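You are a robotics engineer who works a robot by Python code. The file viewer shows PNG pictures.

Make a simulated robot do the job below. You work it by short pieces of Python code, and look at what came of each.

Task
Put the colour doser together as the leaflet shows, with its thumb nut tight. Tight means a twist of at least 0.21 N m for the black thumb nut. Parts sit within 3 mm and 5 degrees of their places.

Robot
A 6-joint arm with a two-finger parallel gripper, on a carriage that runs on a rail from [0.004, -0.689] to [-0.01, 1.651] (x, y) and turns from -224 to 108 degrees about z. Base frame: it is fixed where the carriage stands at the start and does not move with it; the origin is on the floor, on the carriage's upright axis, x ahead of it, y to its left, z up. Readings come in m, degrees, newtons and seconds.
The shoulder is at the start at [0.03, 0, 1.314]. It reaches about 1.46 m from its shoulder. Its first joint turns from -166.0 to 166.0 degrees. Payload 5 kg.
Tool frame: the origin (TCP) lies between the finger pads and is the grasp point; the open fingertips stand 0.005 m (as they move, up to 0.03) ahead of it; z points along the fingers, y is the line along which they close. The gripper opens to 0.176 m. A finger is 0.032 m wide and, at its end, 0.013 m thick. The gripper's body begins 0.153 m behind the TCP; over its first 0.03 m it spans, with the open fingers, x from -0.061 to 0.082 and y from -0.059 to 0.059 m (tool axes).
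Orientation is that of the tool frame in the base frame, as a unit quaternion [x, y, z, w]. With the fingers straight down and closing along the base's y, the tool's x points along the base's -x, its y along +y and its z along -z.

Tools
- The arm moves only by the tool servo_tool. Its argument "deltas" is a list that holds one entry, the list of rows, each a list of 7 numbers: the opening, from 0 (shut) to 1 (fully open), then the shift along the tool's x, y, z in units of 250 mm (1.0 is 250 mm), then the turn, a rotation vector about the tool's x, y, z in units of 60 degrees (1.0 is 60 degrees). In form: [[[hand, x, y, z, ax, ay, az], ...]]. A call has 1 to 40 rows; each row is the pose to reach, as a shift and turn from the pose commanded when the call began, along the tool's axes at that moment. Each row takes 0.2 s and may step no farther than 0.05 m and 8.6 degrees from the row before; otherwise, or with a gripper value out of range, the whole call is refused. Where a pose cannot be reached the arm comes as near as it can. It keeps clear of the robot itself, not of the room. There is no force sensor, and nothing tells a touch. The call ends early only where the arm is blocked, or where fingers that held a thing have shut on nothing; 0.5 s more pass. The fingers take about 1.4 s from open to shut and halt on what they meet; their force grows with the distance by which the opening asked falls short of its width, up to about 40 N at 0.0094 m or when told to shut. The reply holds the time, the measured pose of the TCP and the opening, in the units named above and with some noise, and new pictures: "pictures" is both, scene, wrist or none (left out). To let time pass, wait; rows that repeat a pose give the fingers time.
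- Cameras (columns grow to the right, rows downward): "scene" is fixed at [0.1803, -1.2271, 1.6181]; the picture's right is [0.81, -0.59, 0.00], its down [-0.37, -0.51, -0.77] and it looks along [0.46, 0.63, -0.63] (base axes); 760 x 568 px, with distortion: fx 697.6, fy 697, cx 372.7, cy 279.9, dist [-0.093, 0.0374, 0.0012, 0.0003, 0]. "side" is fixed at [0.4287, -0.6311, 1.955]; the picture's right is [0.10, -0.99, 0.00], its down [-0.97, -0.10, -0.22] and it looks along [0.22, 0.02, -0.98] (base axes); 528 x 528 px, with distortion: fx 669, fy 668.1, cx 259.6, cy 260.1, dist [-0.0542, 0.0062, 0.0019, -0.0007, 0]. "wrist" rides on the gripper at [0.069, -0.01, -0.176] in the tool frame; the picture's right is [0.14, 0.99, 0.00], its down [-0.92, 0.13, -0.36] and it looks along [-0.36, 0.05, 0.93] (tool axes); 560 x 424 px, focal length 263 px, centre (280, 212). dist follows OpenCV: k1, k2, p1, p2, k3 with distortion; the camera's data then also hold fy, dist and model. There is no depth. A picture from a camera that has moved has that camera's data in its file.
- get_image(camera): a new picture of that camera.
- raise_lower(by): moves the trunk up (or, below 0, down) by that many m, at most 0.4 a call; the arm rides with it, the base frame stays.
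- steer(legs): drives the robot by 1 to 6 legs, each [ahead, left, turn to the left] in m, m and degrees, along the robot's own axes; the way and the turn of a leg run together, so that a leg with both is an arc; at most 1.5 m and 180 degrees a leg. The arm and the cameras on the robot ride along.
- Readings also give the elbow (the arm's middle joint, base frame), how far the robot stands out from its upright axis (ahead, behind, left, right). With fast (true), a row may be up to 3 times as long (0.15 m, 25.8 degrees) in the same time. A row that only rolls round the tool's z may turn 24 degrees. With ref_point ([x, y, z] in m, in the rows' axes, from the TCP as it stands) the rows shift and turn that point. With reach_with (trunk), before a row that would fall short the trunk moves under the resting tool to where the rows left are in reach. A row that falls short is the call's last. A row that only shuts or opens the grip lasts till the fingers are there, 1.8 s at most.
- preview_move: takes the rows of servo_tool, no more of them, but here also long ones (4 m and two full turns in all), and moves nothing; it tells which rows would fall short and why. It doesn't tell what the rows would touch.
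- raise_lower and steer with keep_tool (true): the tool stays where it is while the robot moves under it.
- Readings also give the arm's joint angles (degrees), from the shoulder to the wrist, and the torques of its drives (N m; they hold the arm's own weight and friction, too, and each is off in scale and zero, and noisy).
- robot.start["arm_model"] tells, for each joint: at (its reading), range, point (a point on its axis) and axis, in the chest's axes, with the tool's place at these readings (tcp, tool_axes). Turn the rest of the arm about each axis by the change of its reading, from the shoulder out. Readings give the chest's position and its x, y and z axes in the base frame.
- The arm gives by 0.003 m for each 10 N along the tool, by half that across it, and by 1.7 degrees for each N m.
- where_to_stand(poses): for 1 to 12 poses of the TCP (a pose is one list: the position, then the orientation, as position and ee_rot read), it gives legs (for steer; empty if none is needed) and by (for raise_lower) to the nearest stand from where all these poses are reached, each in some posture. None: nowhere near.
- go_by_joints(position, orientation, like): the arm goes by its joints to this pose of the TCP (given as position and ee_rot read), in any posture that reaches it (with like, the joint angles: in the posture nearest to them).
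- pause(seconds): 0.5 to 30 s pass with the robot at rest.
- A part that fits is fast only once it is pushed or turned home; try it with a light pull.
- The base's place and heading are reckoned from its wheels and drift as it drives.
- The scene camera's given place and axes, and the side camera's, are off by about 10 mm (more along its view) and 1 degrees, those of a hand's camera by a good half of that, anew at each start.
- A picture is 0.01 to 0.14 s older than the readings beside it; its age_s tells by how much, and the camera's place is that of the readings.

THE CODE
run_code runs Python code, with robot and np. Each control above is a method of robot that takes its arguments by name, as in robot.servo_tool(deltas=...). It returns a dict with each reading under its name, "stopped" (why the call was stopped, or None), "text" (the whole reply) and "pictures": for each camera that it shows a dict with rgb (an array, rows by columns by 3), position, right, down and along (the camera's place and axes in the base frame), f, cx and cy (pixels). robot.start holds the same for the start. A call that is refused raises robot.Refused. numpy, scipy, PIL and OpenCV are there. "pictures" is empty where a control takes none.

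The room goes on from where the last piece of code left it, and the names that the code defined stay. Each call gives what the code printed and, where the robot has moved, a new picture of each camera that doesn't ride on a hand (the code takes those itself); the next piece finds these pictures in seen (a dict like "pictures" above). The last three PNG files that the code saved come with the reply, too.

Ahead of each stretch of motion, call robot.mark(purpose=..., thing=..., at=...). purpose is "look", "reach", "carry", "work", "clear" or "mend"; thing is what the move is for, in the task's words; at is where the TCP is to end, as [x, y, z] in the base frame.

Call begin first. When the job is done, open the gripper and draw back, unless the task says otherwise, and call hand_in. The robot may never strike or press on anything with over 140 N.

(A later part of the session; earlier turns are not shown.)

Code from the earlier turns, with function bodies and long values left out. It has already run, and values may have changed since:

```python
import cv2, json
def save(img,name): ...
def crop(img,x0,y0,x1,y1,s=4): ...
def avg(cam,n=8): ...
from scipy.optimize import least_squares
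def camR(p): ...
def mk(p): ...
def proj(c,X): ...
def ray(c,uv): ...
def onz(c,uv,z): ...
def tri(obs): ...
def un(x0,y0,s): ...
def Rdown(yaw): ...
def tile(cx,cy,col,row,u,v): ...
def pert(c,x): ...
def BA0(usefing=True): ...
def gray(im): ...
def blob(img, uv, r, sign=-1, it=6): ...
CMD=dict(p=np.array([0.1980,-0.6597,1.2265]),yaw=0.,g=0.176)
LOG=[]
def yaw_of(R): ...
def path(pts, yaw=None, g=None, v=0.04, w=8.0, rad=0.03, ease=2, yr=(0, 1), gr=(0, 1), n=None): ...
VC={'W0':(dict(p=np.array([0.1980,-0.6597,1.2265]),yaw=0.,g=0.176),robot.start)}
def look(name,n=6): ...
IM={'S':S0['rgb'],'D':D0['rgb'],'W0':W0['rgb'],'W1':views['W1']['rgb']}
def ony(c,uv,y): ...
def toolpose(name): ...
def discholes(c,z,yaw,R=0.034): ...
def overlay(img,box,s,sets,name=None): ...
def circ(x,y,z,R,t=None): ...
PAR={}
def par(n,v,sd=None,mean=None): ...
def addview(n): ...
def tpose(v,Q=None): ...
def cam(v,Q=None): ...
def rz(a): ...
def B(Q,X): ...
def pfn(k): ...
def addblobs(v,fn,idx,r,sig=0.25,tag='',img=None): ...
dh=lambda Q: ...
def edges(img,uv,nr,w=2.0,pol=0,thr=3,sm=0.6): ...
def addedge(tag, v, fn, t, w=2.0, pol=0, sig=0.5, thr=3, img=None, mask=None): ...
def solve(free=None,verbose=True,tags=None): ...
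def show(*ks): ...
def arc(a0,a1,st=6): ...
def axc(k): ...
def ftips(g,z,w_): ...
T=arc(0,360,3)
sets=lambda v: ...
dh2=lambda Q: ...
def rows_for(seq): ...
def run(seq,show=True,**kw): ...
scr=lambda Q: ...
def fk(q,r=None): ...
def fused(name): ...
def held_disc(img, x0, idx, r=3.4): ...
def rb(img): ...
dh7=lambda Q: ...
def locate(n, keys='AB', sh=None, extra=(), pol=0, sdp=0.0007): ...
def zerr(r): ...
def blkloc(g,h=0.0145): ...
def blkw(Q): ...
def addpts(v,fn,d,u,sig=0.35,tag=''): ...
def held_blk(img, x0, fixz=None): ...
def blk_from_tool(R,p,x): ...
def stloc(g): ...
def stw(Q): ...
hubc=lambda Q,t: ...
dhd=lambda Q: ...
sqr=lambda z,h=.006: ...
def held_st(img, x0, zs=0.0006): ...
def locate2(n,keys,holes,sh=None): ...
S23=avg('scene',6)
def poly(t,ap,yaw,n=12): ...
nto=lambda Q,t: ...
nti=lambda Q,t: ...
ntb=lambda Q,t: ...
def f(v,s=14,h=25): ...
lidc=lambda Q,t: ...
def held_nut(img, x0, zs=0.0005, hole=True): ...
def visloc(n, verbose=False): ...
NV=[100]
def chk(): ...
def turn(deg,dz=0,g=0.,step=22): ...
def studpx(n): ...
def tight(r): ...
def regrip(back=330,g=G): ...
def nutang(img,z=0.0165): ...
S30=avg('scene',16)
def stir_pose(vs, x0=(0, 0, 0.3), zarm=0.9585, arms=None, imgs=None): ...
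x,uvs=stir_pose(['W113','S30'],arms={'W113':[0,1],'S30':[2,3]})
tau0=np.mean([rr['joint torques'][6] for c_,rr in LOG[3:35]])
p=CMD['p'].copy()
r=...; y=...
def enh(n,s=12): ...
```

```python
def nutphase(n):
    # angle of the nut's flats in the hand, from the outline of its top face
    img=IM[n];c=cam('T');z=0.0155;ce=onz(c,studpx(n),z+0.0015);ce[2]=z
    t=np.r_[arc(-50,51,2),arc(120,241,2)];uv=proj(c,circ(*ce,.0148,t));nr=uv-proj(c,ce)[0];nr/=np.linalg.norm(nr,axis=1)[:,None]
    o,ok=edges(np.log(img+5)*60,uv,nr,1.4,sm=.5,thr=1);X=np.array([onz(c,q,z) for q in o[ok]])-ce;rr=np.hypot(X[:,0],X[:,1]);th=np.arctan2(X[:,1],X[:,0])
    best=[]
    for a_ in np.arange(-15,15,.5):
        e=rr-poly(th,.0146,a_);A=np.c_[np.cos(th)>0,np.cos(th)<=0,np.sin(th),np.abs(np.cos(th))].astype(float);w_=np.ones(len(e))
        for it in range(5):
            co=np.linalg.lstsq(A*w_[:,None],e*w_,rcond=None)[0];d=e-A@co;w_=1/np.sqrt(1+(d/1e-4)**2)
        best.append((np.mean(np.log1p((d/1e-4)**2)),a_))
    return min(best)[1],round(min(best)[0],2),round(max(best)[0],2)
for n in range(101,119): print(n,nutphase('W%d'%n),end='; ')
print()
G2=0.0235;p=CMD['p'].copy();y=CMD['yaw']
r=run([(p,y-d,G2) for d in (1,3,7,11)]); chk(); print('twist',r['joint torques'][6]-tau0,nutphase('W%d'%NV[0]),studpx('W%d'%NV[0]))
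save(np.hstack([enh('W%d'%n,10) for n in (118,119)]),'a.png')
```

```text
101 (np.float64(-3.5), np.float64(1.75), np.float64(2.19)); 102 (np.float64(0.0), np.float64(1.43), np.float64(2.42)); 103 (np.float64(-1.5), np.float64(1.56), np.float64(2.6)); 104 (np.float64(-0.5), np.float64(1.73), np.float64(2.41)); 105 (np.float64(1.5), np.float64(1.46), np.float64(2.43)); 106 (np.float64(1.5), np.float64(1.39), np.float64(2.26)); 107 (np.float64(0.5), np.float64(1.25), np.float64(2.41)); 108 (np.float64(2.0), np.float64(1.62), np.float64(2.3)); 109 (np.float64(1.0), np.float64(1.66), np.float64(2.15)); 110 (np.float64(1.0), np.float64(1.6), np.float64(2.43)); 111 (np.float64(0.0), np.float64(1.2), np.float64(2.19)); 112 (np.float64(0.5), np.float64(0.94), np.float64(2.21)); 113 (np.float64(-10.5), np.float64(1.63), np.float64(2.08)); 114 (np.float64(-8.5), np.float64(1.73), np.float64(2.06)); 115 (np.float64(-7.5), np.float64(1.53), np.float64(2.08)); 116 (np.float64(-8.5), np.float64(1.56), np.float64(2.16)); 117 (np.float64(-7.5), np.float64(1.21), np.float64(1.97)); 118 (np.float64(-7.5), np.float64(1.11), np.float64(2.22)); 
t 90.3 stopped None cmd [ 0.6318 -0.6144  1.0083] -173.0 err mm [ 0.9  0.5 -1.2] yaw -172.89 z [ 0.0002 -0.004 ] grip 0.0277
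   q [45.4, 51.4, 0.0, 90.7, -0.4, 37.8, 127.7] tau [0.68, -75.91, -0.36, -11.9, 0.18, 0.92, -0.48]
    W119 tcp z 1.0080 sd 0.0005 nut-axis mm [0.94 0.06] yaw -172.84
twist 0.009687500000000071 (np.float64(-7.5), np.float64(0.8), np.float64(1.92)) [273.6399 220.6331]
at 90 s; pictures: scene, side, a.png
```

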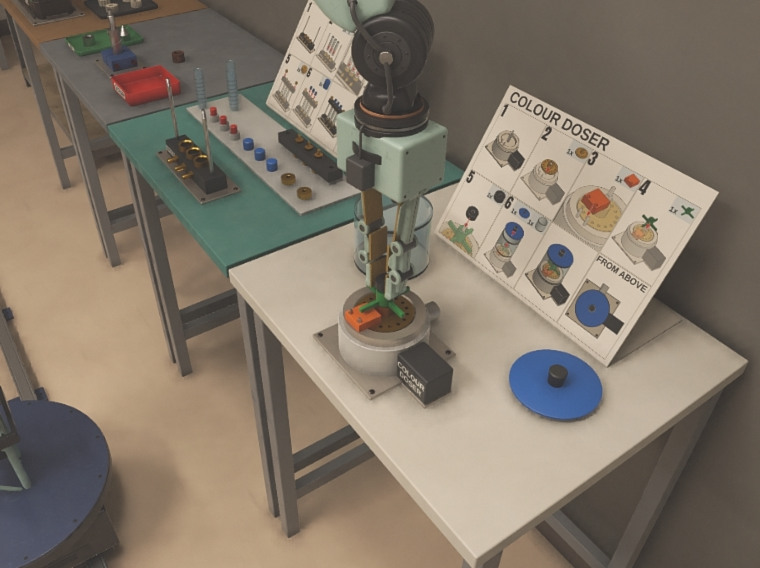

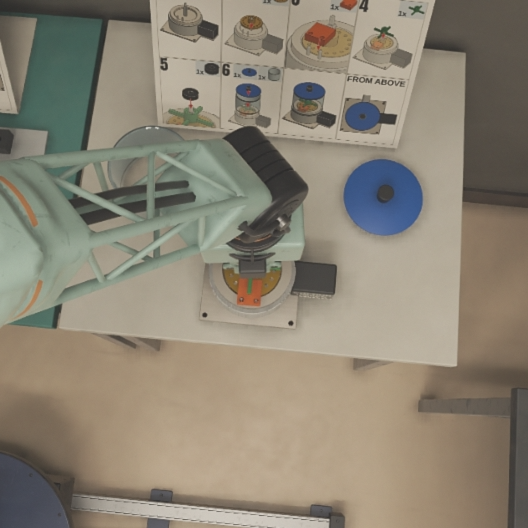

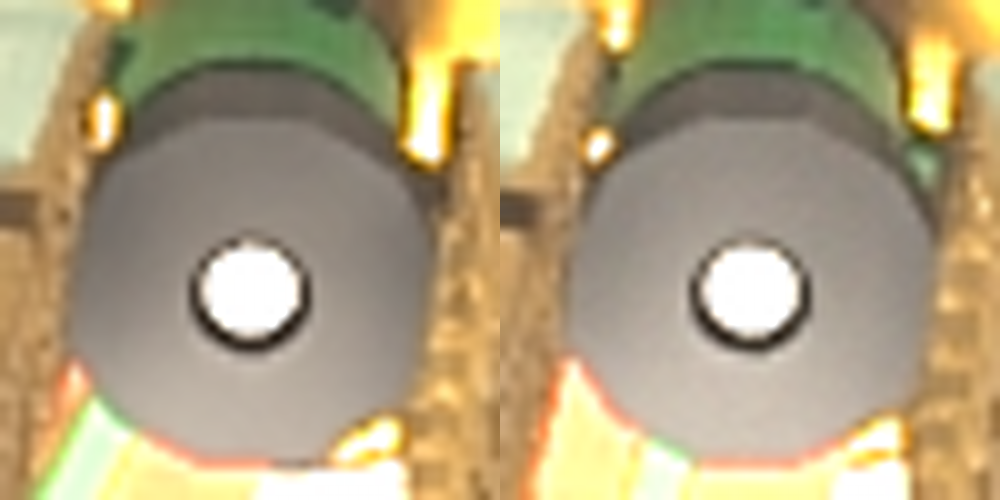

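```python
def depth(n):
    # how far the stud's end lies below the nut's top, in mm
    img=IM[n];c=cam('T');s=studpx(n);t=arc(0,360,15);z=0.0155;ce=onz(c,s+[0,.5],z)
    for it in range(3):
        uv=proj(c,circ(*ce,.0046,t));c0=proj(c,ce)[0];nr=uv-c0;nr/=np.linalg.norm(nr,axis=1)[:,None]
        o,ok=edges(np.minimum(img,80),uv,nr,1.2,pol=1,sm=.4,thr=1)
        d=np.linalg.lstsq(np.c_[nr,np.ones(len(t))][ok],((o-uv)*nr).sum(1)[ok],rcond=None)[0];ce=onz(c,c0+d[:2],z)
    c0=proj(c,ce)[0];k=proj(c,ce+[0,0,.001])[0]-c0
    return round(float((s-c0)@k/(k@k)),2)
print([(n,depth('W%d'%n)) for n in range(101,120)])
def rep(r):
    chk(); n='W%d'%NV[0]; ph=nutphase(n); tw=r['joint torques'][6]-tau0; print('    twist %.2f'%tw,'phase',ph[0],'depth',depth(n)); return tw,ph[0]
for i in range(2):
    r=turn(-19,g=G2,step=10); tw,ph=rep(r)
    if abs(tw)>0.22 or abs(ph+7.5)>4 or r['stopped']: break
save(np.hstack([enh('W%d'%n,10) for n in range(119,NV[0]+1)]),'a.png')
```

```text
[(101, 2.53), (102, 1.65), (103, 1.85), (104, 1.91), (105, 1.83), (106, 1.29), (107, 1.43), (108, 1.08), (109, 1.02), (110, 0.98), (111, 0.82), (112, 1.38), (113, 0.32), (114, 0.31), (115, 0.32), (116, 0.32), (117, 0.31), (118, 0.31), (119, 0.35)]
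t 91.1 stopped None cmd [ 0.6318 -0.6144  1.0083] -192.0 err mm [ 0.9  0.3 -1.2] yaw 167.95 z [-0.0024 -0.0038] grip 0.0277
   q [45.4, 51.4, 0.0, 90.7, -0.4, 37.8, 146.8] tau [0.62, -76.45, -0.38, -12.73, -0.15, 1.05, -0.65]
    W120 tcp z 1.0077 sd 0.0005 nut-axis mm [ 0.92 -0.44] yaw 168.03
    twist -0.16 phase -7.0 depth 0.42
t 91.8 stopped None cmd [ 0.6318 -0.6144  1.0083] -211.0 err mm [ 2.1 -0.8 -0.8] yaw 149.04 z [-0.0011 -0.0039] grip 0.0277
   q [45.5, 51.4, 0.0, 90.7, -0.2, 37.9, 165.5] tau [0.27, -75.9, -0.06, -12.84, 0.17, 1.27, -0.71]
    W121 tcp z 1.0079 sd 0.0005 nut-axis mm [ 0.78 -0.62] yaw 149.12
    twist -0.22 phase -6.0 depth 0.36
at 92 s; pictures: scene, side, a.png
```

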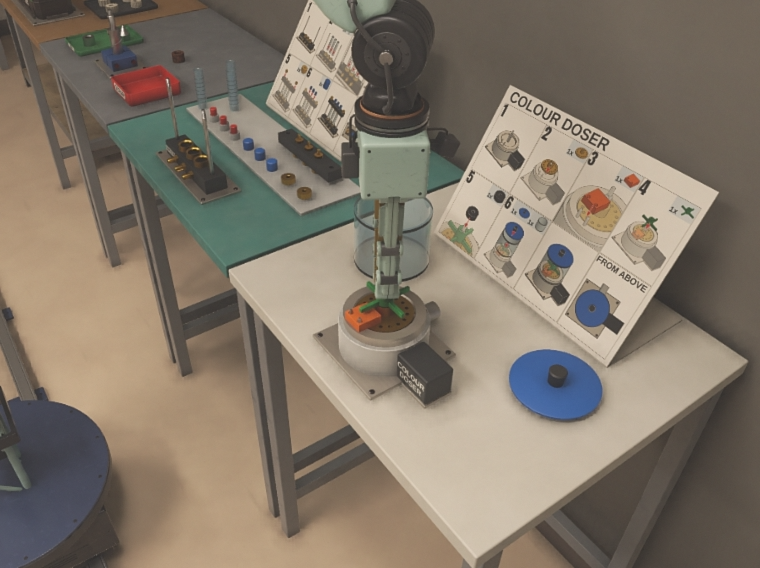

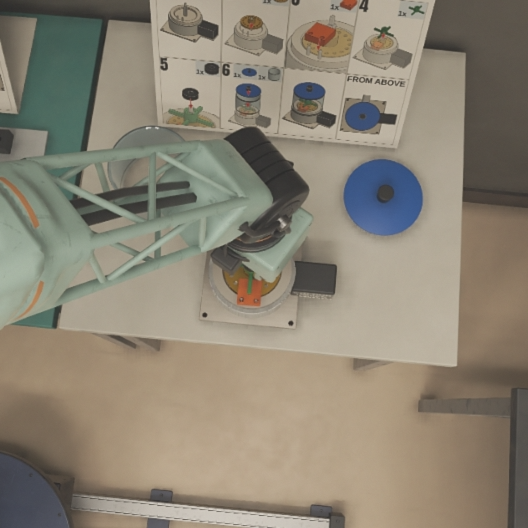

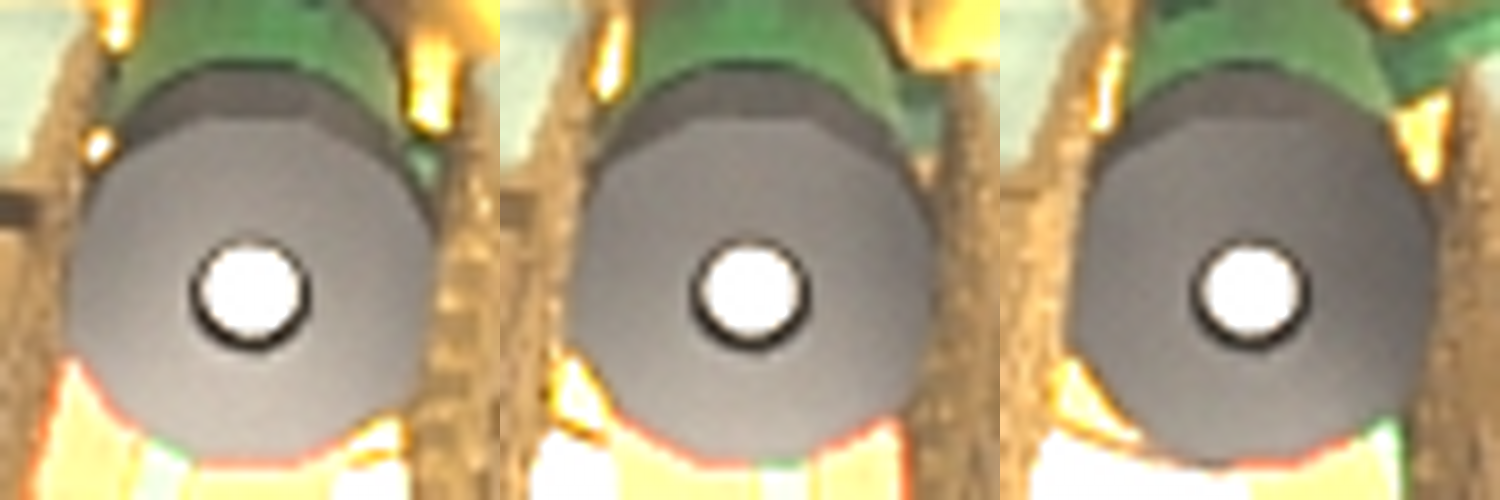

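```python
CMD_before=dict(CMD)
r=regrip(back=217,g=G2); tw,ph0=rep(r); n0=NV[0]; print(studpx('W%d'%NV[0]))
for i in range(6):
    r=turn(-22,g=G2,step=11); tw,ph=rep(r); print(studpx('W%d'%NV[0]))
    if tw>0.22 or tw<-0.5 or abs(ph-ph0)>4 or r['stopped']: break
save(np.hstack([enh('W%d'%n,5) for n in range(n0,NV[0]+1)]),'a.png')
```

```text
t 96.1 stopped None cmd [ 0.6318 -0.6144  1.0083] 6.0 err mm [ 0.8 -0.  -1.5] yaw 6.19 z [ 0.0001 -0.002 ] grip 0.0288
   q [45.5, 51.4, 0.0, 90.8, -0.1, 37.7, -51.6] tau [-0.66, -77.66, -0.36, -14.61, 0.63, 0.38, -0.56]
    W122 tcp z 1.0071 sd 0.0005 nut-axis mm [-0.05  0.22] yaw 6.16
    twist -0.07 phase -2.5 depth 0.36
[273.7708 219.7272]
t 96.9 stopped None cmd [ 0.6318 -0.6144  1.0083] -16.0 err mm [ 0.8 -0.1 -1.6] yaw -15.87 z [ 0.0014 -0.0042] grip 0.0288
   q [45.5, 51.4, 0.0, 90.8, -0.1, 37.7, -29.5] tau [-0.44, -78.65, -0.27, -15.06, -0.05, 0.4, -0.51]
    W123 tcp z 1.0070 sd 0.0005 nut-axis mm [-0.11  0.17] yaw -16.01
    twist -0.02 phase 1.0 depth 0.41
[273.7887 219.7189]
t 97.7 stopped None cmd [ 0.6318 -0.6144  1.0083] -38.0 err mm [ 0.7 -0.1 -1.7] yaw -37.92 z [ 0.0018 -0.007 ] grip 0.0288
   q [45.5, 51.3, 0.0, 91.0, -0.3, 37.3, -7.4] tau [-1.42, -76.83, -0.19, -12.5, 0.66, 1.27, -0.51]
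    W124 tcp z 1.0060 sd 0.0009 nut-axis mm [0.11 0.31] yaw -37.92
    twist -0.02 phase 0.5 depth 0.3
[273.6266 219.7819]
t 98.5 stopped None cmd [ 0.6318 -0.6144  1.0083] -60.0 err mm [ 0.8 -0.4 -1.7] yaw -60.26 z [-0.0052  0.003 ] grip 0.0288
   q [45.5, 51.5, 0.0, 90.4, -0.1, 38.4, 14.7] tau [-2.78, -81.84, -0.43, -13.6, 0.4, -0.29, -0.13]
    W125 tcp z 1.0064 sd 0.0009 nut-axis mm [0.01 0.02] yaw -60.18
    twist 0.36 phase 2.0 depth 0.56
[273.6936 219.6603]
at 99 s; pictures: scene, side, a.png
```

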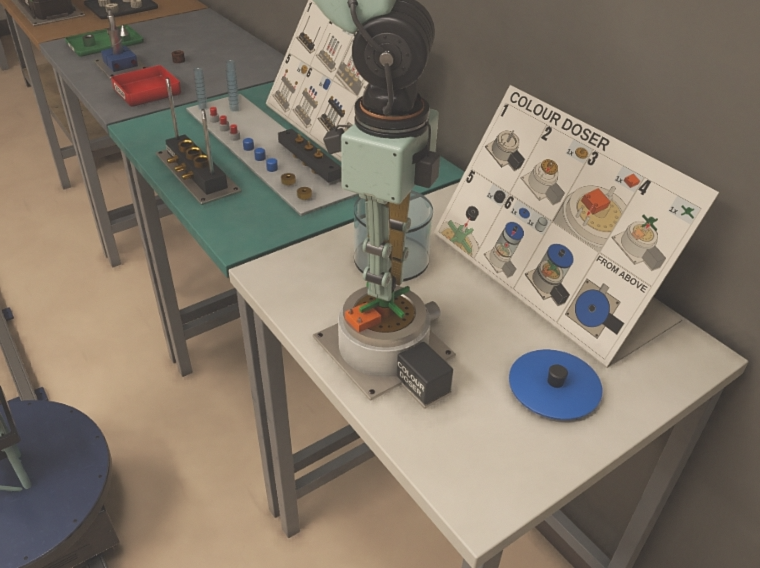

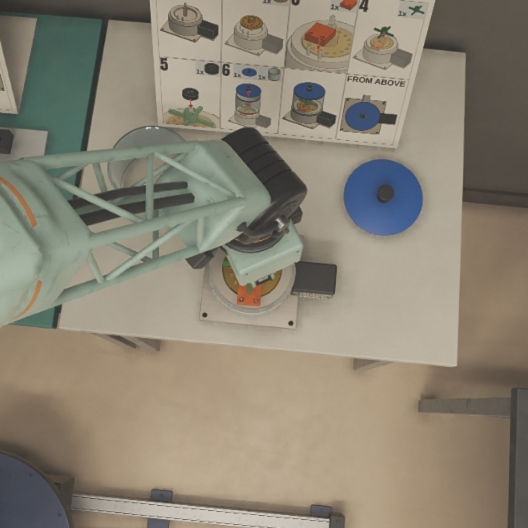

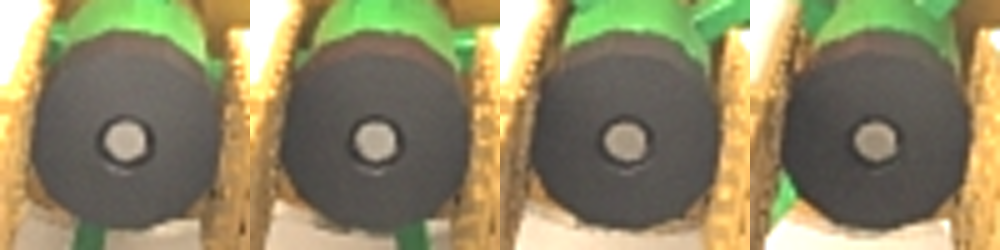

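```python
n0=NV[0];ph0=0.5;hi=1
for i in range(5):
    r=turn(-10,g=G2,step=5); tw,ph=rep(r); print(studpx('W%d'%NV[0]))
    hi=hi+1 if tw>0.25 else 0
    if hi>=3 or abs(tw)>0.55 or abs(ph-ph0)>5 or r['stopped']: break
save(np.hstack([enh('W%d'%n,6) for n in range(n0,NV[0]+1)]),'a.png')
```

```text
t 99.3 stopped None cmd [ 0.6318 -0.6144  1.0083] -70.0 err mm [ 0.7 -0.3 -1.7] yaw -69.89 z [-0.0039 -0.0021] grip 0.0288
   q [45.4, 51.5, 0.0, 90.6, -0.4, 38.0, 24.7] tau [-3.32, -79.9, -0.16, -15.53, 0.98, 0.23, -0.55]
    W126 tcp z 1.0060 sd 0.0005 nut-axis mm [0.03 0.15] yaw -69.78
    twist -0.06 phase 1.5 depth 0.71
[273.626  219.7737]
t 100.0 stopped None cmd [ 0.6318 -0.6144  1.0083] -80.0 err mm [ 0.6 -0.2 -1.8] yaw -80.18 z [-0.0039 -0.0046] grip 0.0288
   q [45.4, 51.4, 0.0, 90.7, -0.6, 37.8, 35.1] tau [-3.45, -77.12, -0.04, -12.93, 0.98, 1.02, -0.61]
    W127 tcp z 1.0066 sd 0.0005 nut-axis mm [0.01 0.22] yaw -80.01
    twist -0.12 phase 2.5 depth 0.74
[273.7819 219.8622]
t 100.8 stopped None cmd [ 0.6318 -0.6144  1.0083] -90.0 err mm [ 0.5 -0.1 -1.8] yaw -90.24 z [-0.0028 -0.0056] grip 0.0285
   q [45.4, 51.4, 0.0, 90.8, -0.6, 37.6, 45.2] tau [-2.32, -78.79, -0.27, -13.56, 0.71, 1.11, -0.45]
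    W128 tcp z 1.0069 sd 0.0005 nut-axis mm [0.15 0.16] yaw -90.20
    twist 0.04 phase 2.0 depth 0.67
[273.7274 220.0727]
t 101.4 stopped None cmd [ 0.6318 -0.6144  1.0083] -100.0 err mm [ 0.5 -0.1 -1.8] yaw -99.82 z [-0.0035 -0.0082] grip 0.0285
   q [45.4, 51.4, 0.0, 90.8, -0.6, 37.6, 54.8] tau [-2.78, -80.12, -0.29, -15.26, 0.63, 0.16, -0.48]
    W129 tcp z 1.0072 sd 0.0005 nut-axis mm [0.3  0.32] yaw -99.82
    twist 0.01 phase 3.5 depth 0.3
[273.6852 220.161 ]
t 102.2 stopped None cmd [ 0.6318 -0.6144  1.0083] -110.0 err mm [ 0.5 -0.  -1.8] yaw -109.79 z [-0.0042 -0.0079] grip 0.0285
   q [45.4, 51.4, 0.0, 90.8, -0.8, 37.7, 65.1] tau [-2.18, -79.84, -0.49, -15.53, 2.3, 0.11, -1.3]
    W130 tcp z 1.0073 sd 0.0005 nut-axis mm [0.37 0.44] yaw -109.89
    twist -0.81 phase 0.0 depth 0.25
[273.5987 220.2516]
at 102 s; pictures: scene, side, a.png
```

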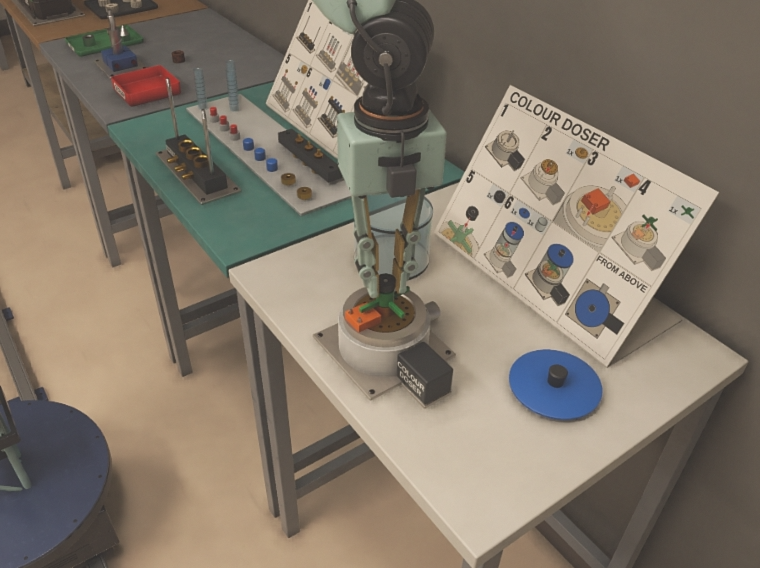

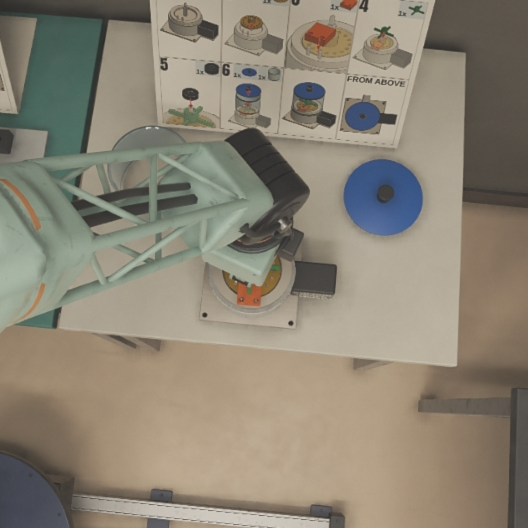

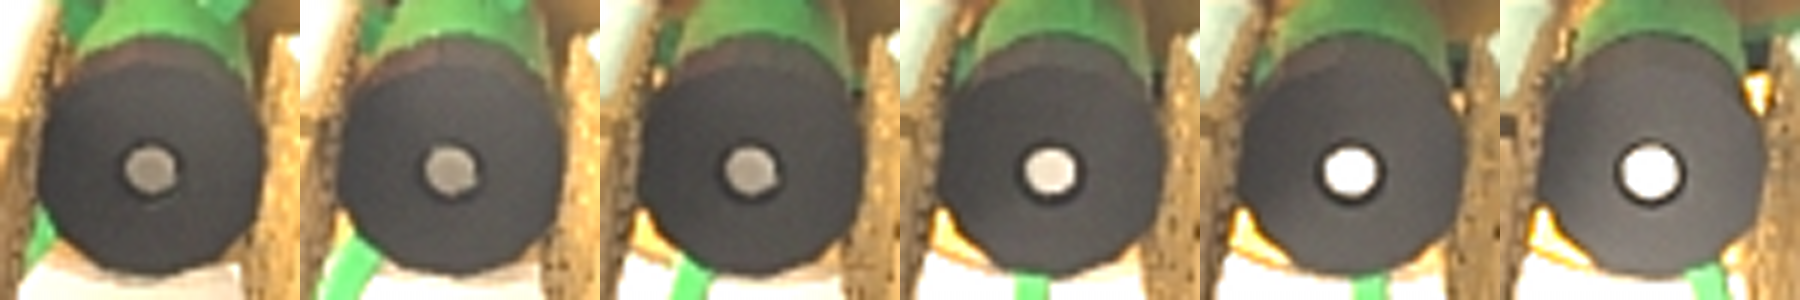

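```python
def lagof(r):
    R,p=tpose('W%d'%NV[0]); return (yaw_of(R)-CMD['yaw']+180)%360-180
n0=NV[0];ph0=1.5
for i in range(5):
    r=turn(-20,g=G2,step=20); tw,ph=rep(r); print('    lag %.2f'%lagof(r),studpx('W%d'%NV[0]))
    if lagof(r)>0.55 or abs(ph-ph0)>5 or r['stopped']: break
save(np.hstack([enh('W%d'%n,6) for n in range(n0,NV[0]+1)]),'a.png')
```

```text
t 102.7 stopped None cmd [ 0.6318 -0.6144  1.0083] -130.0 err mm [ 0.6 -0.  -1.9] yaw -130.05 z [-0.0064 -0.0052] grip 0.0285
   q [45.4, 51.5, 0.0, 90.6, -0.8, 38.0, 85.2] tau [-3.22, -79.97, -0.29, -14.98, 1.19, 0.09, -0.54]
    W131 tcp z 1.0057 sd 0.0009 nut-axis mm [0.08 0.24] yaw -130.03
    twist -0.05 phase 1.0 depth 0.22
    lag -0.03 [273.6333 220.3198]
t 103.4 stopped None cmd [ 0.6318 -0.6144  1.0083] -150.0 err mm [ 0.5  0.1 -1.9] yaw -149.87 z [ 0.0016 -0.0058] grip 0.0285
   q [45.5, 51.3, 0.0, 91.0, -0.4, 37.4, 104.7] tau [-1.05, -79.76, -0.39, -15.41, -0.03, -0.01, -0.48]
    W132 tcp z 1.0064 sd 0.0009 nut-axis mm [0.29 0.15] yaw -149.94
    twist 0.01 phase 6.5 depth 0.35
    lag 0.06 [273.7049 220.3137]
t 104.1 stopped None cmd [ 0.6318 -0.6144  1.0083] -170.0 err mm [ 0.5  0.1 -1.9] yaw -170.36 z [-0.0035 -0.0063] grip 0.0285
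   q [45.4, 51.4, 0.0, 90.8, -0.7, 37.7, 125.4] tau [-2.52, -79.68, -0.16, -15.53, 0.97, 0.29, -0.65]
    W133 tcp z 1.0068 sd 0.0005 nut-axis mm [0.29 0.02] yaw -170.30
    twist -0.16 phase 3.5 depth 0.27
    lag -0.30 [273.6665 220.4298]
t 104.6 stopped None cmd [ 0.6318 -0.6144  1.0083] -190.0 err mm [ 0.5 -0.  -1.9] yaw 170.02 z [-0.002   0.0002] grip 0.0285
   q [45.5, 51.5, 0.0, 90.6, -0.4, 38.0, 144.8] tau [-2.34, -80.81, -0.58, -15.44, 0.52, 0.16, -0.62]
    W134 tcp z 1.0068 sd 0.0005 nut-axis mm [ 0.21 -0.26] yaw 170.06
    twist -0.13 phase 3.5 depth 0.32
    lag 0.06 [273.6003 220.389 ]
t 105.3 stopped None cmd [ 0.6318 -0.6144  1.0083] -210.0 err mm [ 0.6 -0.  -2. ] yaw 150.2 z [-0.0039  0.001 ] grip 0.0285
   q [45.5, 51.5, 0.0, 90.5, -0.2, 38.1, 164.5] tau [-2.54, -80.75, -0.63, -15.5, 0.77, 0.1, -0.57]
    W135 tcp z 1.0067 sd 0.0005 nut-axis mm [ 0.23 -0.27] yaw 150.16
    twist -0.08 phase 4.0 depth 0.22
    lag 0.16 [273.6362 220.4411]
at 105 s; pictures: scene, side, a.png
```

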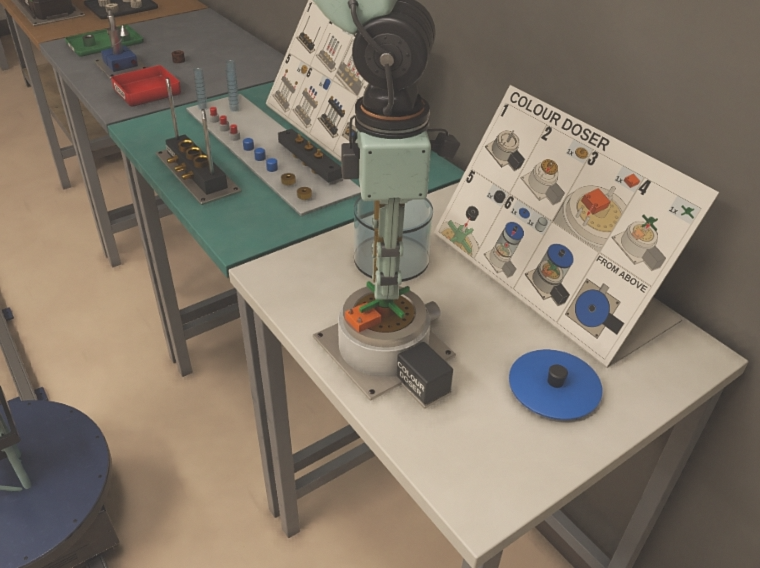

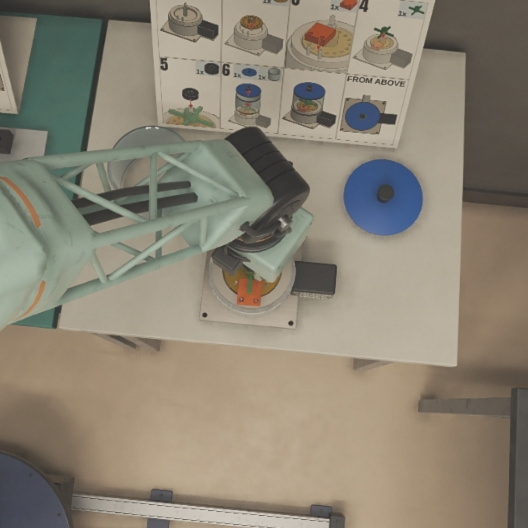

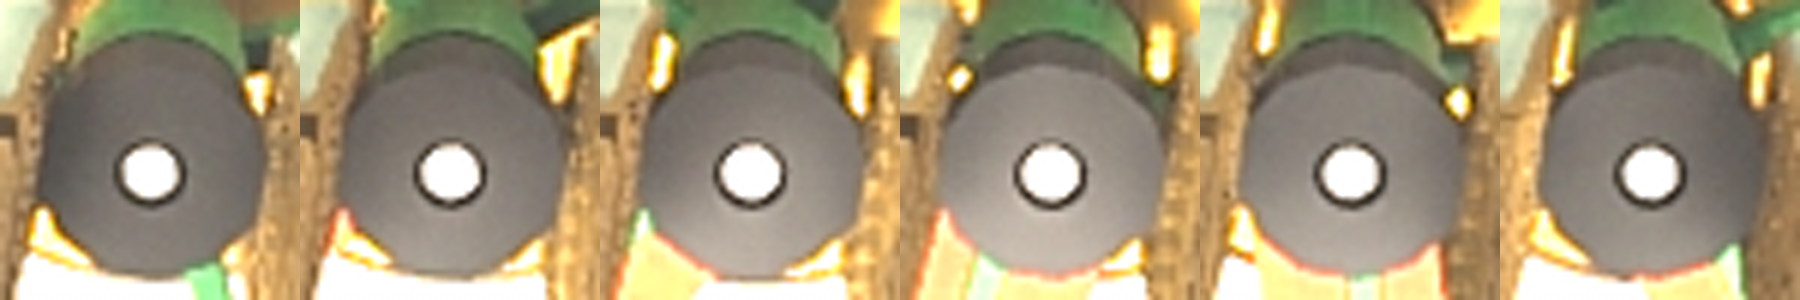

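```python
r=regrip(back=327,g=G2); tw,ph=rep(r); n0=NV[0]; ph0=0.5
for i in range(7):
    r=turn(-45,dz=-0.0003 if i<3 else 0,g=G2,step=22.6); tw,ph=rep(r); print('    lag %.2f'%lagof(r),studpx('W%d'%NV[0]))
    if lagof(r)>0.55 or abs(ph-ph0)>6 or r['stopped']: break
save(np.hstack([enh('W%d'%n,4) for n in range(n0,NV[0]+1)]),'a.png')
```

```text
t 110.4 stopped None cmd [ 0.6318 -0.6144  1.0083] 117.0 err mm [ 0.1 -0.4  0.3] yaw 117.07 z [-0.0038 -0.0024] grip 0.0287
   q [45.5, 51.4, 0.0, 90.7, -0.3, 38.0, -162.4] tau [-1.47, -78.36, -0.39, -15.32, 0.39, -0.23, -0.49]
    W136 tcp z 1.0071 sd 0.0009 nut-axis mm [ 0.04 -0.1 ] yaw 117.09
    twist -0.00 phase -3.0 depth 0.35
t 111.5 stopped None cmd [ 0.6318 -0.6144  1.008 ] 72.0 err mm [ 0.3 -0.5  0.5] yaw 72.18 z [-0.0044 -0.0007] grip 0.0287
   q [45.5, 51.4, 0.0, 90.6, -0.1, 38.1, -117.6] tau [0.27, -77.8, -0.17, -14.31, 0.37, -0.06, -0.52]
    W137 tcp z 1.0071 sd 0.0005 nut-axis mm [-0.12 -0.09] yaw 72.17
    twist -0.03 phase -0.5 depth 0.54
    lag 0.17 [273.5903 219.3571]
t 112.4 stopped None cmd [ 0.6318 -0.6144  1.0077] 27.0 err mm [ 0.5 -0.5  0.5] yaw 26.82 z [ 0.0024 -0.0015] grip 0.0287
   q [45.5, 51.4, 0.0, 90.8, -0.3, 37.7, -72.2] tau [0.88, -76.74, -0.42, -14.17, 0.24, -0.23, -0.48]
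    W138 tcp z 1.0065 sd 0.0009 nut-axis mm [-0.17 -0.17] yaw 26.93
    twist 0.01 phase 0.0 depth -0.06
    lag -0.07 [273.8117 219.4263]
t 113.5 stopped None cmd [ 0.6318 -0.6144  1.0074] -18.0 err mm [-0.3 -0.2 -0.4] yaw -18.06 z [-0.0026 -0.0036] grip 0.0287
   q [45.5, 51.4, 0.0, 90.6, -0.3, 37.9, -27.2] tau [0.53, -76.96, -0.17, -12.48, 0.32, 1.03, -0.45]
    W139 tcp z 1.0073 sd 0.0005 nut-axis mm [-0.18  0.28] yaw -18.12
    twist 0.04 phase 0.5 depth -0.13
    lag -0.12 [273.7971 219.271 ]
t 114.5 stopped None cmd [ 0.6318 -0.6144  1.0074] -63.0 err mm [-0.5 -0.4 -0.5] yaw -63.19 z [-0.0014 -0.0062] grip 0.0287
   q [45.5, 51.4, 0.0, 90.8, -0.2, 37.6, 17.8] tau [-1.84, -76.6, -0.6, -12.75, 0.56, 1.23, -0.72]
    W140 tcp z 1.0062 sd 0.0009 nut-axis mm [-0.11  0.23] yaw -63.16
    twist -0.23 phase 1.5 depth -0.61
    lag -0.16 [273.8245 219.8733]
t 115.4 stopped None cmd [ 0.6318 -0.6144  1.0074] -108.0 err mm [-0.7 -0.4 -0.7] yaw -108.23 z [ 0.0023 -0.0032] grip 0.0287
   q [45.5, 51.4, 0.0, 90.8, -0.2, 37.7, 62.7] tau [-3.55, -76.87, -0.11, -13.95, 0.53, 0.22, -0.31]
    W141 tcp z 1.0069 sd 0.0005 nut-axis mm [0.1  0.02] yaw -108.18
    twist 0.18 phase 2.0 depth 0.03
    lag -0.18 [273.692  220.0272]
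t 116.3 stopped None cmd [ 0.6318 -0.6144  1.0074] -153.0 err mm [ 0.9  1.2 -1.1] yaw -152.71 z [ 0.0058 -0.0068] grip 0.0285
   q [45.4, 51.3, 0.0, 91.2, -0.1, 37.0, 107.2] tau [2.36, -75.05, -0.44, -13.61, -0.56, 2.33, -0.05]
    W142 tcp z 1.0060 sd 0.0009 nut-axis mm [1.42 1.15] yaw -152.62
    twist 0.44 phase -8.0 depth -0.01
    lag 0.38 [273.4791 222.4889]
at 116 s; pictures: scene, side, a.png
```

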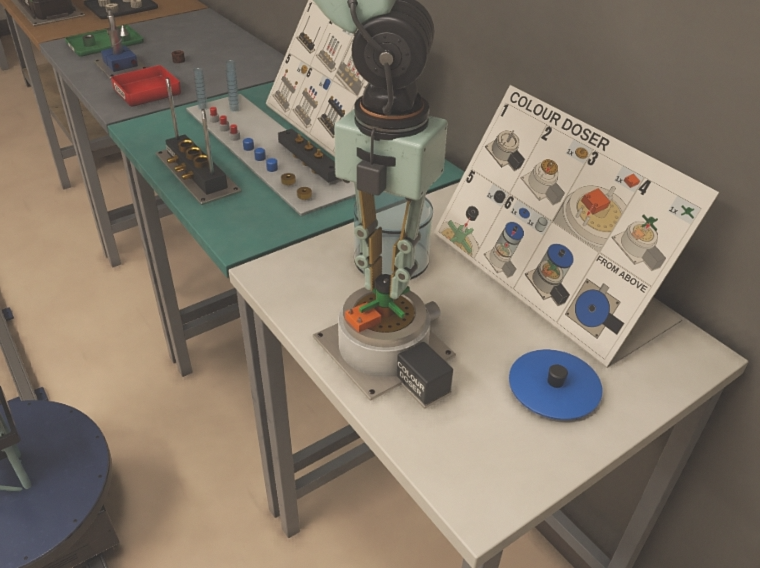

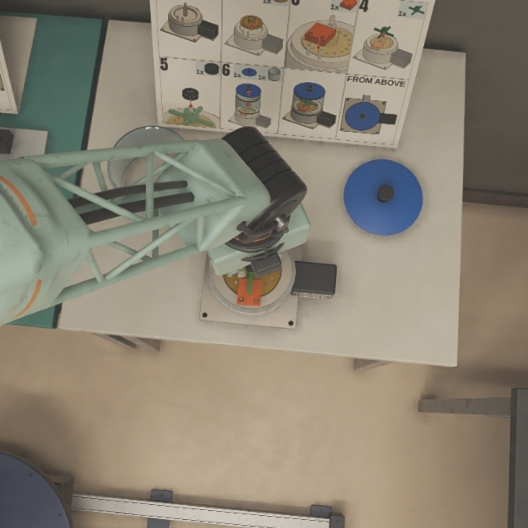

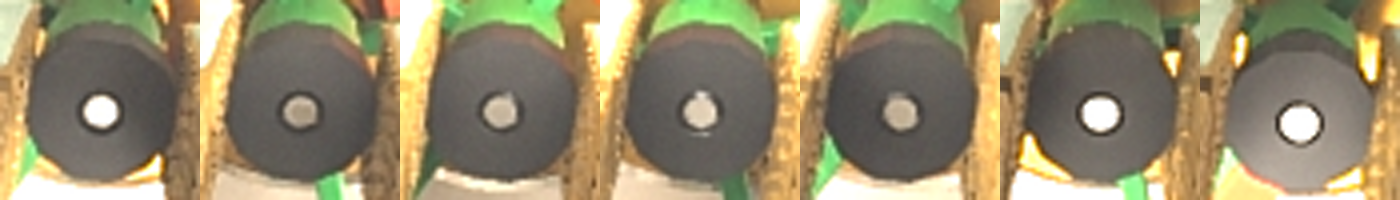

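```python
P0n=CMD['p'].copy()
def turn_ecc(deg,ecc,g,step=5):
    y=CMD['yaw'];n=int(np.ceil(abs(deg)/step))
    return run([(P0n+Rdown(y+deg*(i+1)/n)@[ecc,0,0],y+deg*(i+1)/n,g) for i in range(n)])
n0=NV[0];ph0=-8
for i in range(4):
    ecc=(studpx('W%d'%NV[0])[1]-220.0)/1.29e3
    r=turn_ecc(-10 if i==0 else -15,ecc,G2); tw,ph=rep(r); print('    lag %.2f'%lagof(r),studpx('W%d'%NV[0]))
    if lagof(r)>0.55 or abs((ph-ph0+15)%30-15)>5 or r['stopped']: break
save(np.hstack([enh('W%d'%n,6) for n in range(n0,NV[0]+1)]),'a.png')
```

```text
t 117.1 stopped None cmd [ 0.6337 -0.6138  1.0074] -163.0 err mm [-0.2  0.6 -1.6] yaw -162.39 z [-0.004  -0.0006] grip 0.0298
   q [45.3, 51.5, 0.0, 90.5, -0.4, 38.0, 117.5] tau [0.45, -77.57, -0.26, -14.59, 0.57, 0.79, -0.3]
    W143 tcp z 1.0065 sd 0.0005 nut-axis mm [2.4  0.91] yaw -162.49
    twist 0.19 phase 9.0 depth 0.03
    lag 0.51 [273.2693 223.1733]
at 117 s; pictures: scene, side, a.png
```

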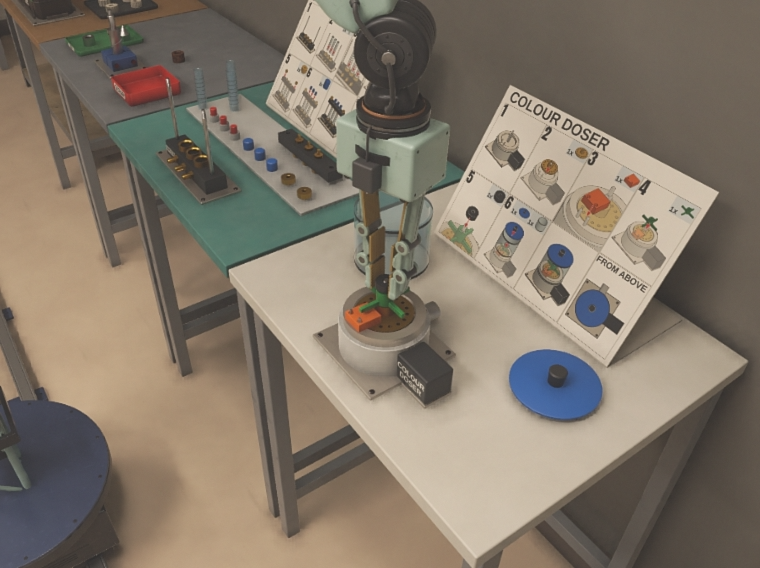

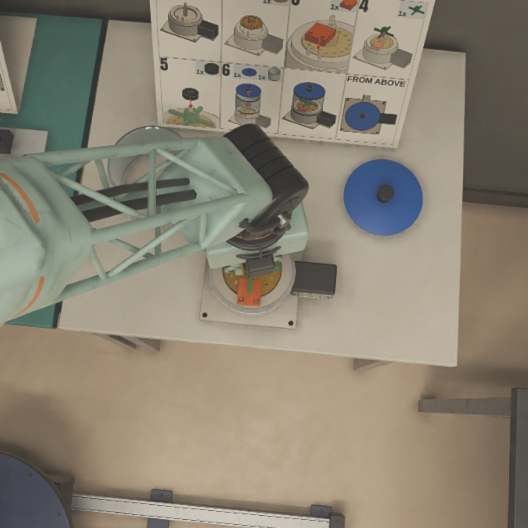

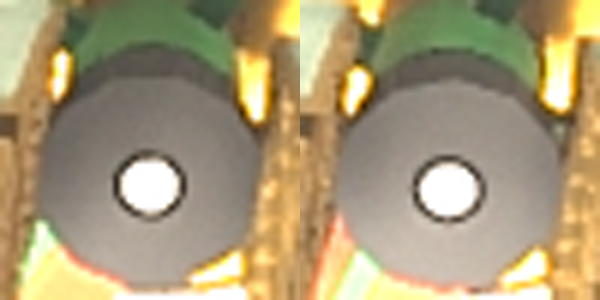

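```python
n0=NV[0];hi=0
for i in range(4):
    ecc=(studpx('W%d'%NV[0])[1]-220.0)/1.29e3
    r=turn_ecc(-12 if i==0 else -7,ecc,0.,step=4); tw,ph=rep(r); print('    lag %.2f'%lagof(r),studpx('W%d'%NV[0]))
    hi=hi+1 if tw>0.4 else 0
    if hi>=2 or tw>0.7 or r['stopped']: break
save(np.hstack([enh('W%d'%n,6) for n in range(n0,NV[0]+1)]),'a.png')
```

```text
t 118.1 stopped None cmd [ 0.6343 -0.6141  1.0074] -175.0 err mm [-0.7  0.5 -1.6] yaw -174.04 z [-0.0018 -0.0041] grip 0.0298
   q [45.4, 51.5, 0.0, 90.6, -0.3, 37.8, 128.9] tau [-0.17, -77.56, -0.1, -14.25, 0.61, 0.07, -0.06]
    W144 tcp z 1.0068 sd 0.0005 nut-axis mm [2.68 0.13] yaw -174.07
    twist 0.43 phase 9.5 depth 0.07
    lag 0.93 [273.2402 223.2428]
t 118.8 stopped None cmd [ 0.6344 -0.6144  1.0074] -182.0 err mm [-0.2 -1.1 -0.6] yaw 179.31 z [-0.002 -0.002] grip 0.0298
   q [45.3, 51.6, 0.0, 90.4, -0.3, 38.0, 135.7] tau [0.2, -76.9, -0.14, -14.37, 0.78, 0.24, 0.03]
    W145 tcp z 1.0069 sd 0.0005 nut-axis mm [ 2.75 -0.31] yaw 179.21
    twist 0.52 phase 4.0 depth 0.07
    lag 1.21 [273.2217 223.4757]
at 119 s; pictures: scene, side, a.png
```

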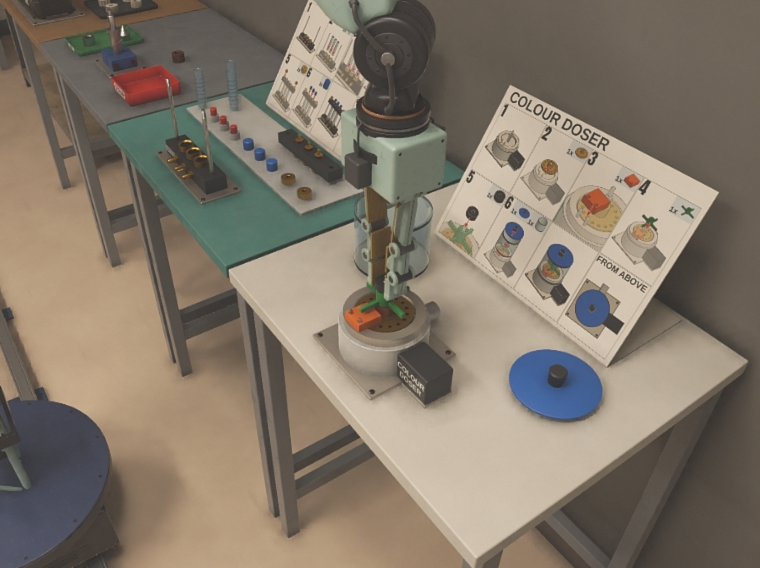

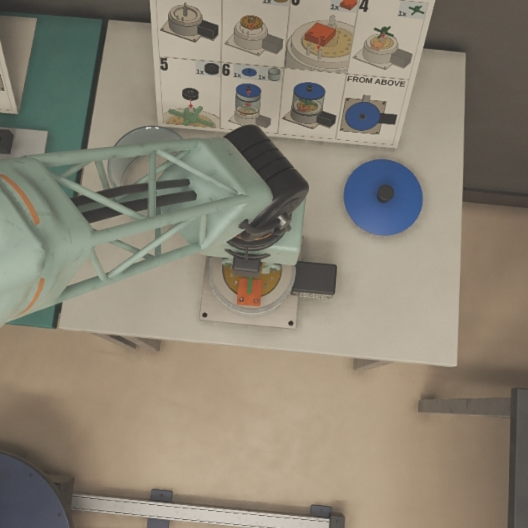

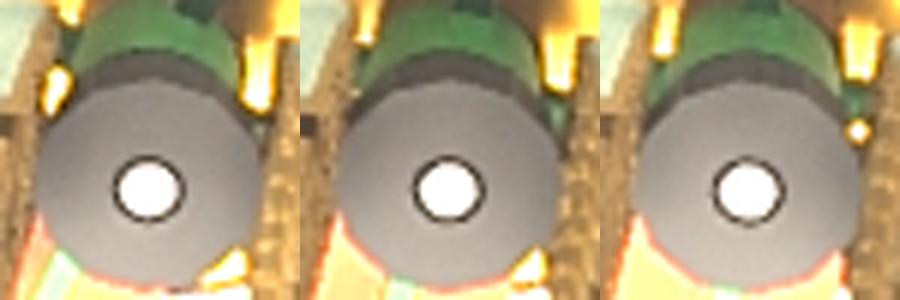

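```python
par('gl',[0.7745,-0.4412],.01);par('glg',[0.0662,0.0630,0.9607],.005)
gto=lambda Q,t:circ(*Q['gl'],Q['glg'][2],Q['glg'][0],t); gti=lambda Q,t:circ(*Q['gl'],Q['glg'][2],Q['glg'][1],t)
gbo=lambda Q,t:circ(*Q['gl'],Q['zt'][0],Q['glg'][0],t); gbi=lambda Q,t:circ(*Q['gl'],Q['zt'][0],Q['glg'][1],t)
for w_ in (3,1.5):
    addedge('gto','D',gto,arc(25,110,6),w=w_,pol=1);addedge('gbo','D',gbo,arc(150,280,6),w=w_,pol=1);addedge('gti','D',gti,arc(150,270,6),w=w_,pol=-1);addedge('gbi','D',gbi,arc(-30,90,6),w=w_,pol=-1)
    addedge('gbo','S',gbo,np.r_[arc(170,215,6),arc(235,310,6)],w=w_,pol=1);addedge('gto','S',gto,arc(190,290,6),w=w_,pol=1);addedge('gti','S',gti,arc(190,290,6),w=w_,pol=-1)
    addedge('gbo','W7',gbo,arc(160,230,6),w=w_,pol=1);addedge('gto','W7',gto,np.r_[arc(10,60,6),arc(150,220,6)],w=w_,pol=1);addedge('gti','W7',gti,arc(175,225,6),w=w_,pol=-1)
    addedge('gbo','W1',gbo,arc(160,240,6),w=w_,pol=1);addedge('gto','W1',gto,arc(-90,30,6),w=w_,pol=1);addedge('gti','W1',gti,arc(150,200,6),w=w_,pol=-1)
    addedge('gbo','W2',gbo,arc(150,210,6),w=w_,pol=1);addedge('gbo','W10',gbo,arc(150,220,6),w=w_,pol=1)
    solve(['gl','glg'],tags=['gto','gti','gbo','gbi'])
show('gl','glg','shi','ringo')
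f=lambda v,box,s:overlay(IM[v],box,s,[proj(cam(v),g_(PAR,T)) for g_ in (gto,gti,gbo,gbi)])
save(np.hstack([f('D',(100,120,210,230),7),f('S',(340,180,450,290),7)]),'a.png')
save(f('W7',(330,225,480,380),6),'b.png')
save(f('W145',(0,0,560,424),2),'c.png')
```

```text
chi2/n 1.298 223
chi2/n 0.987 213
gl [ 0.7746 -0.44  ] +- [0.0001 0.0001]
glg [0.0685 0.0639 0.9612] +- [0.0001 0.0002 0.0002]
shi [0.0617 0.9178] +- [0.0001 0.0003]
ringo [0.0616 0.9334] +- [0.0004 0.0005]
at 119 s; pictures: a.png, b.png, c.png
```

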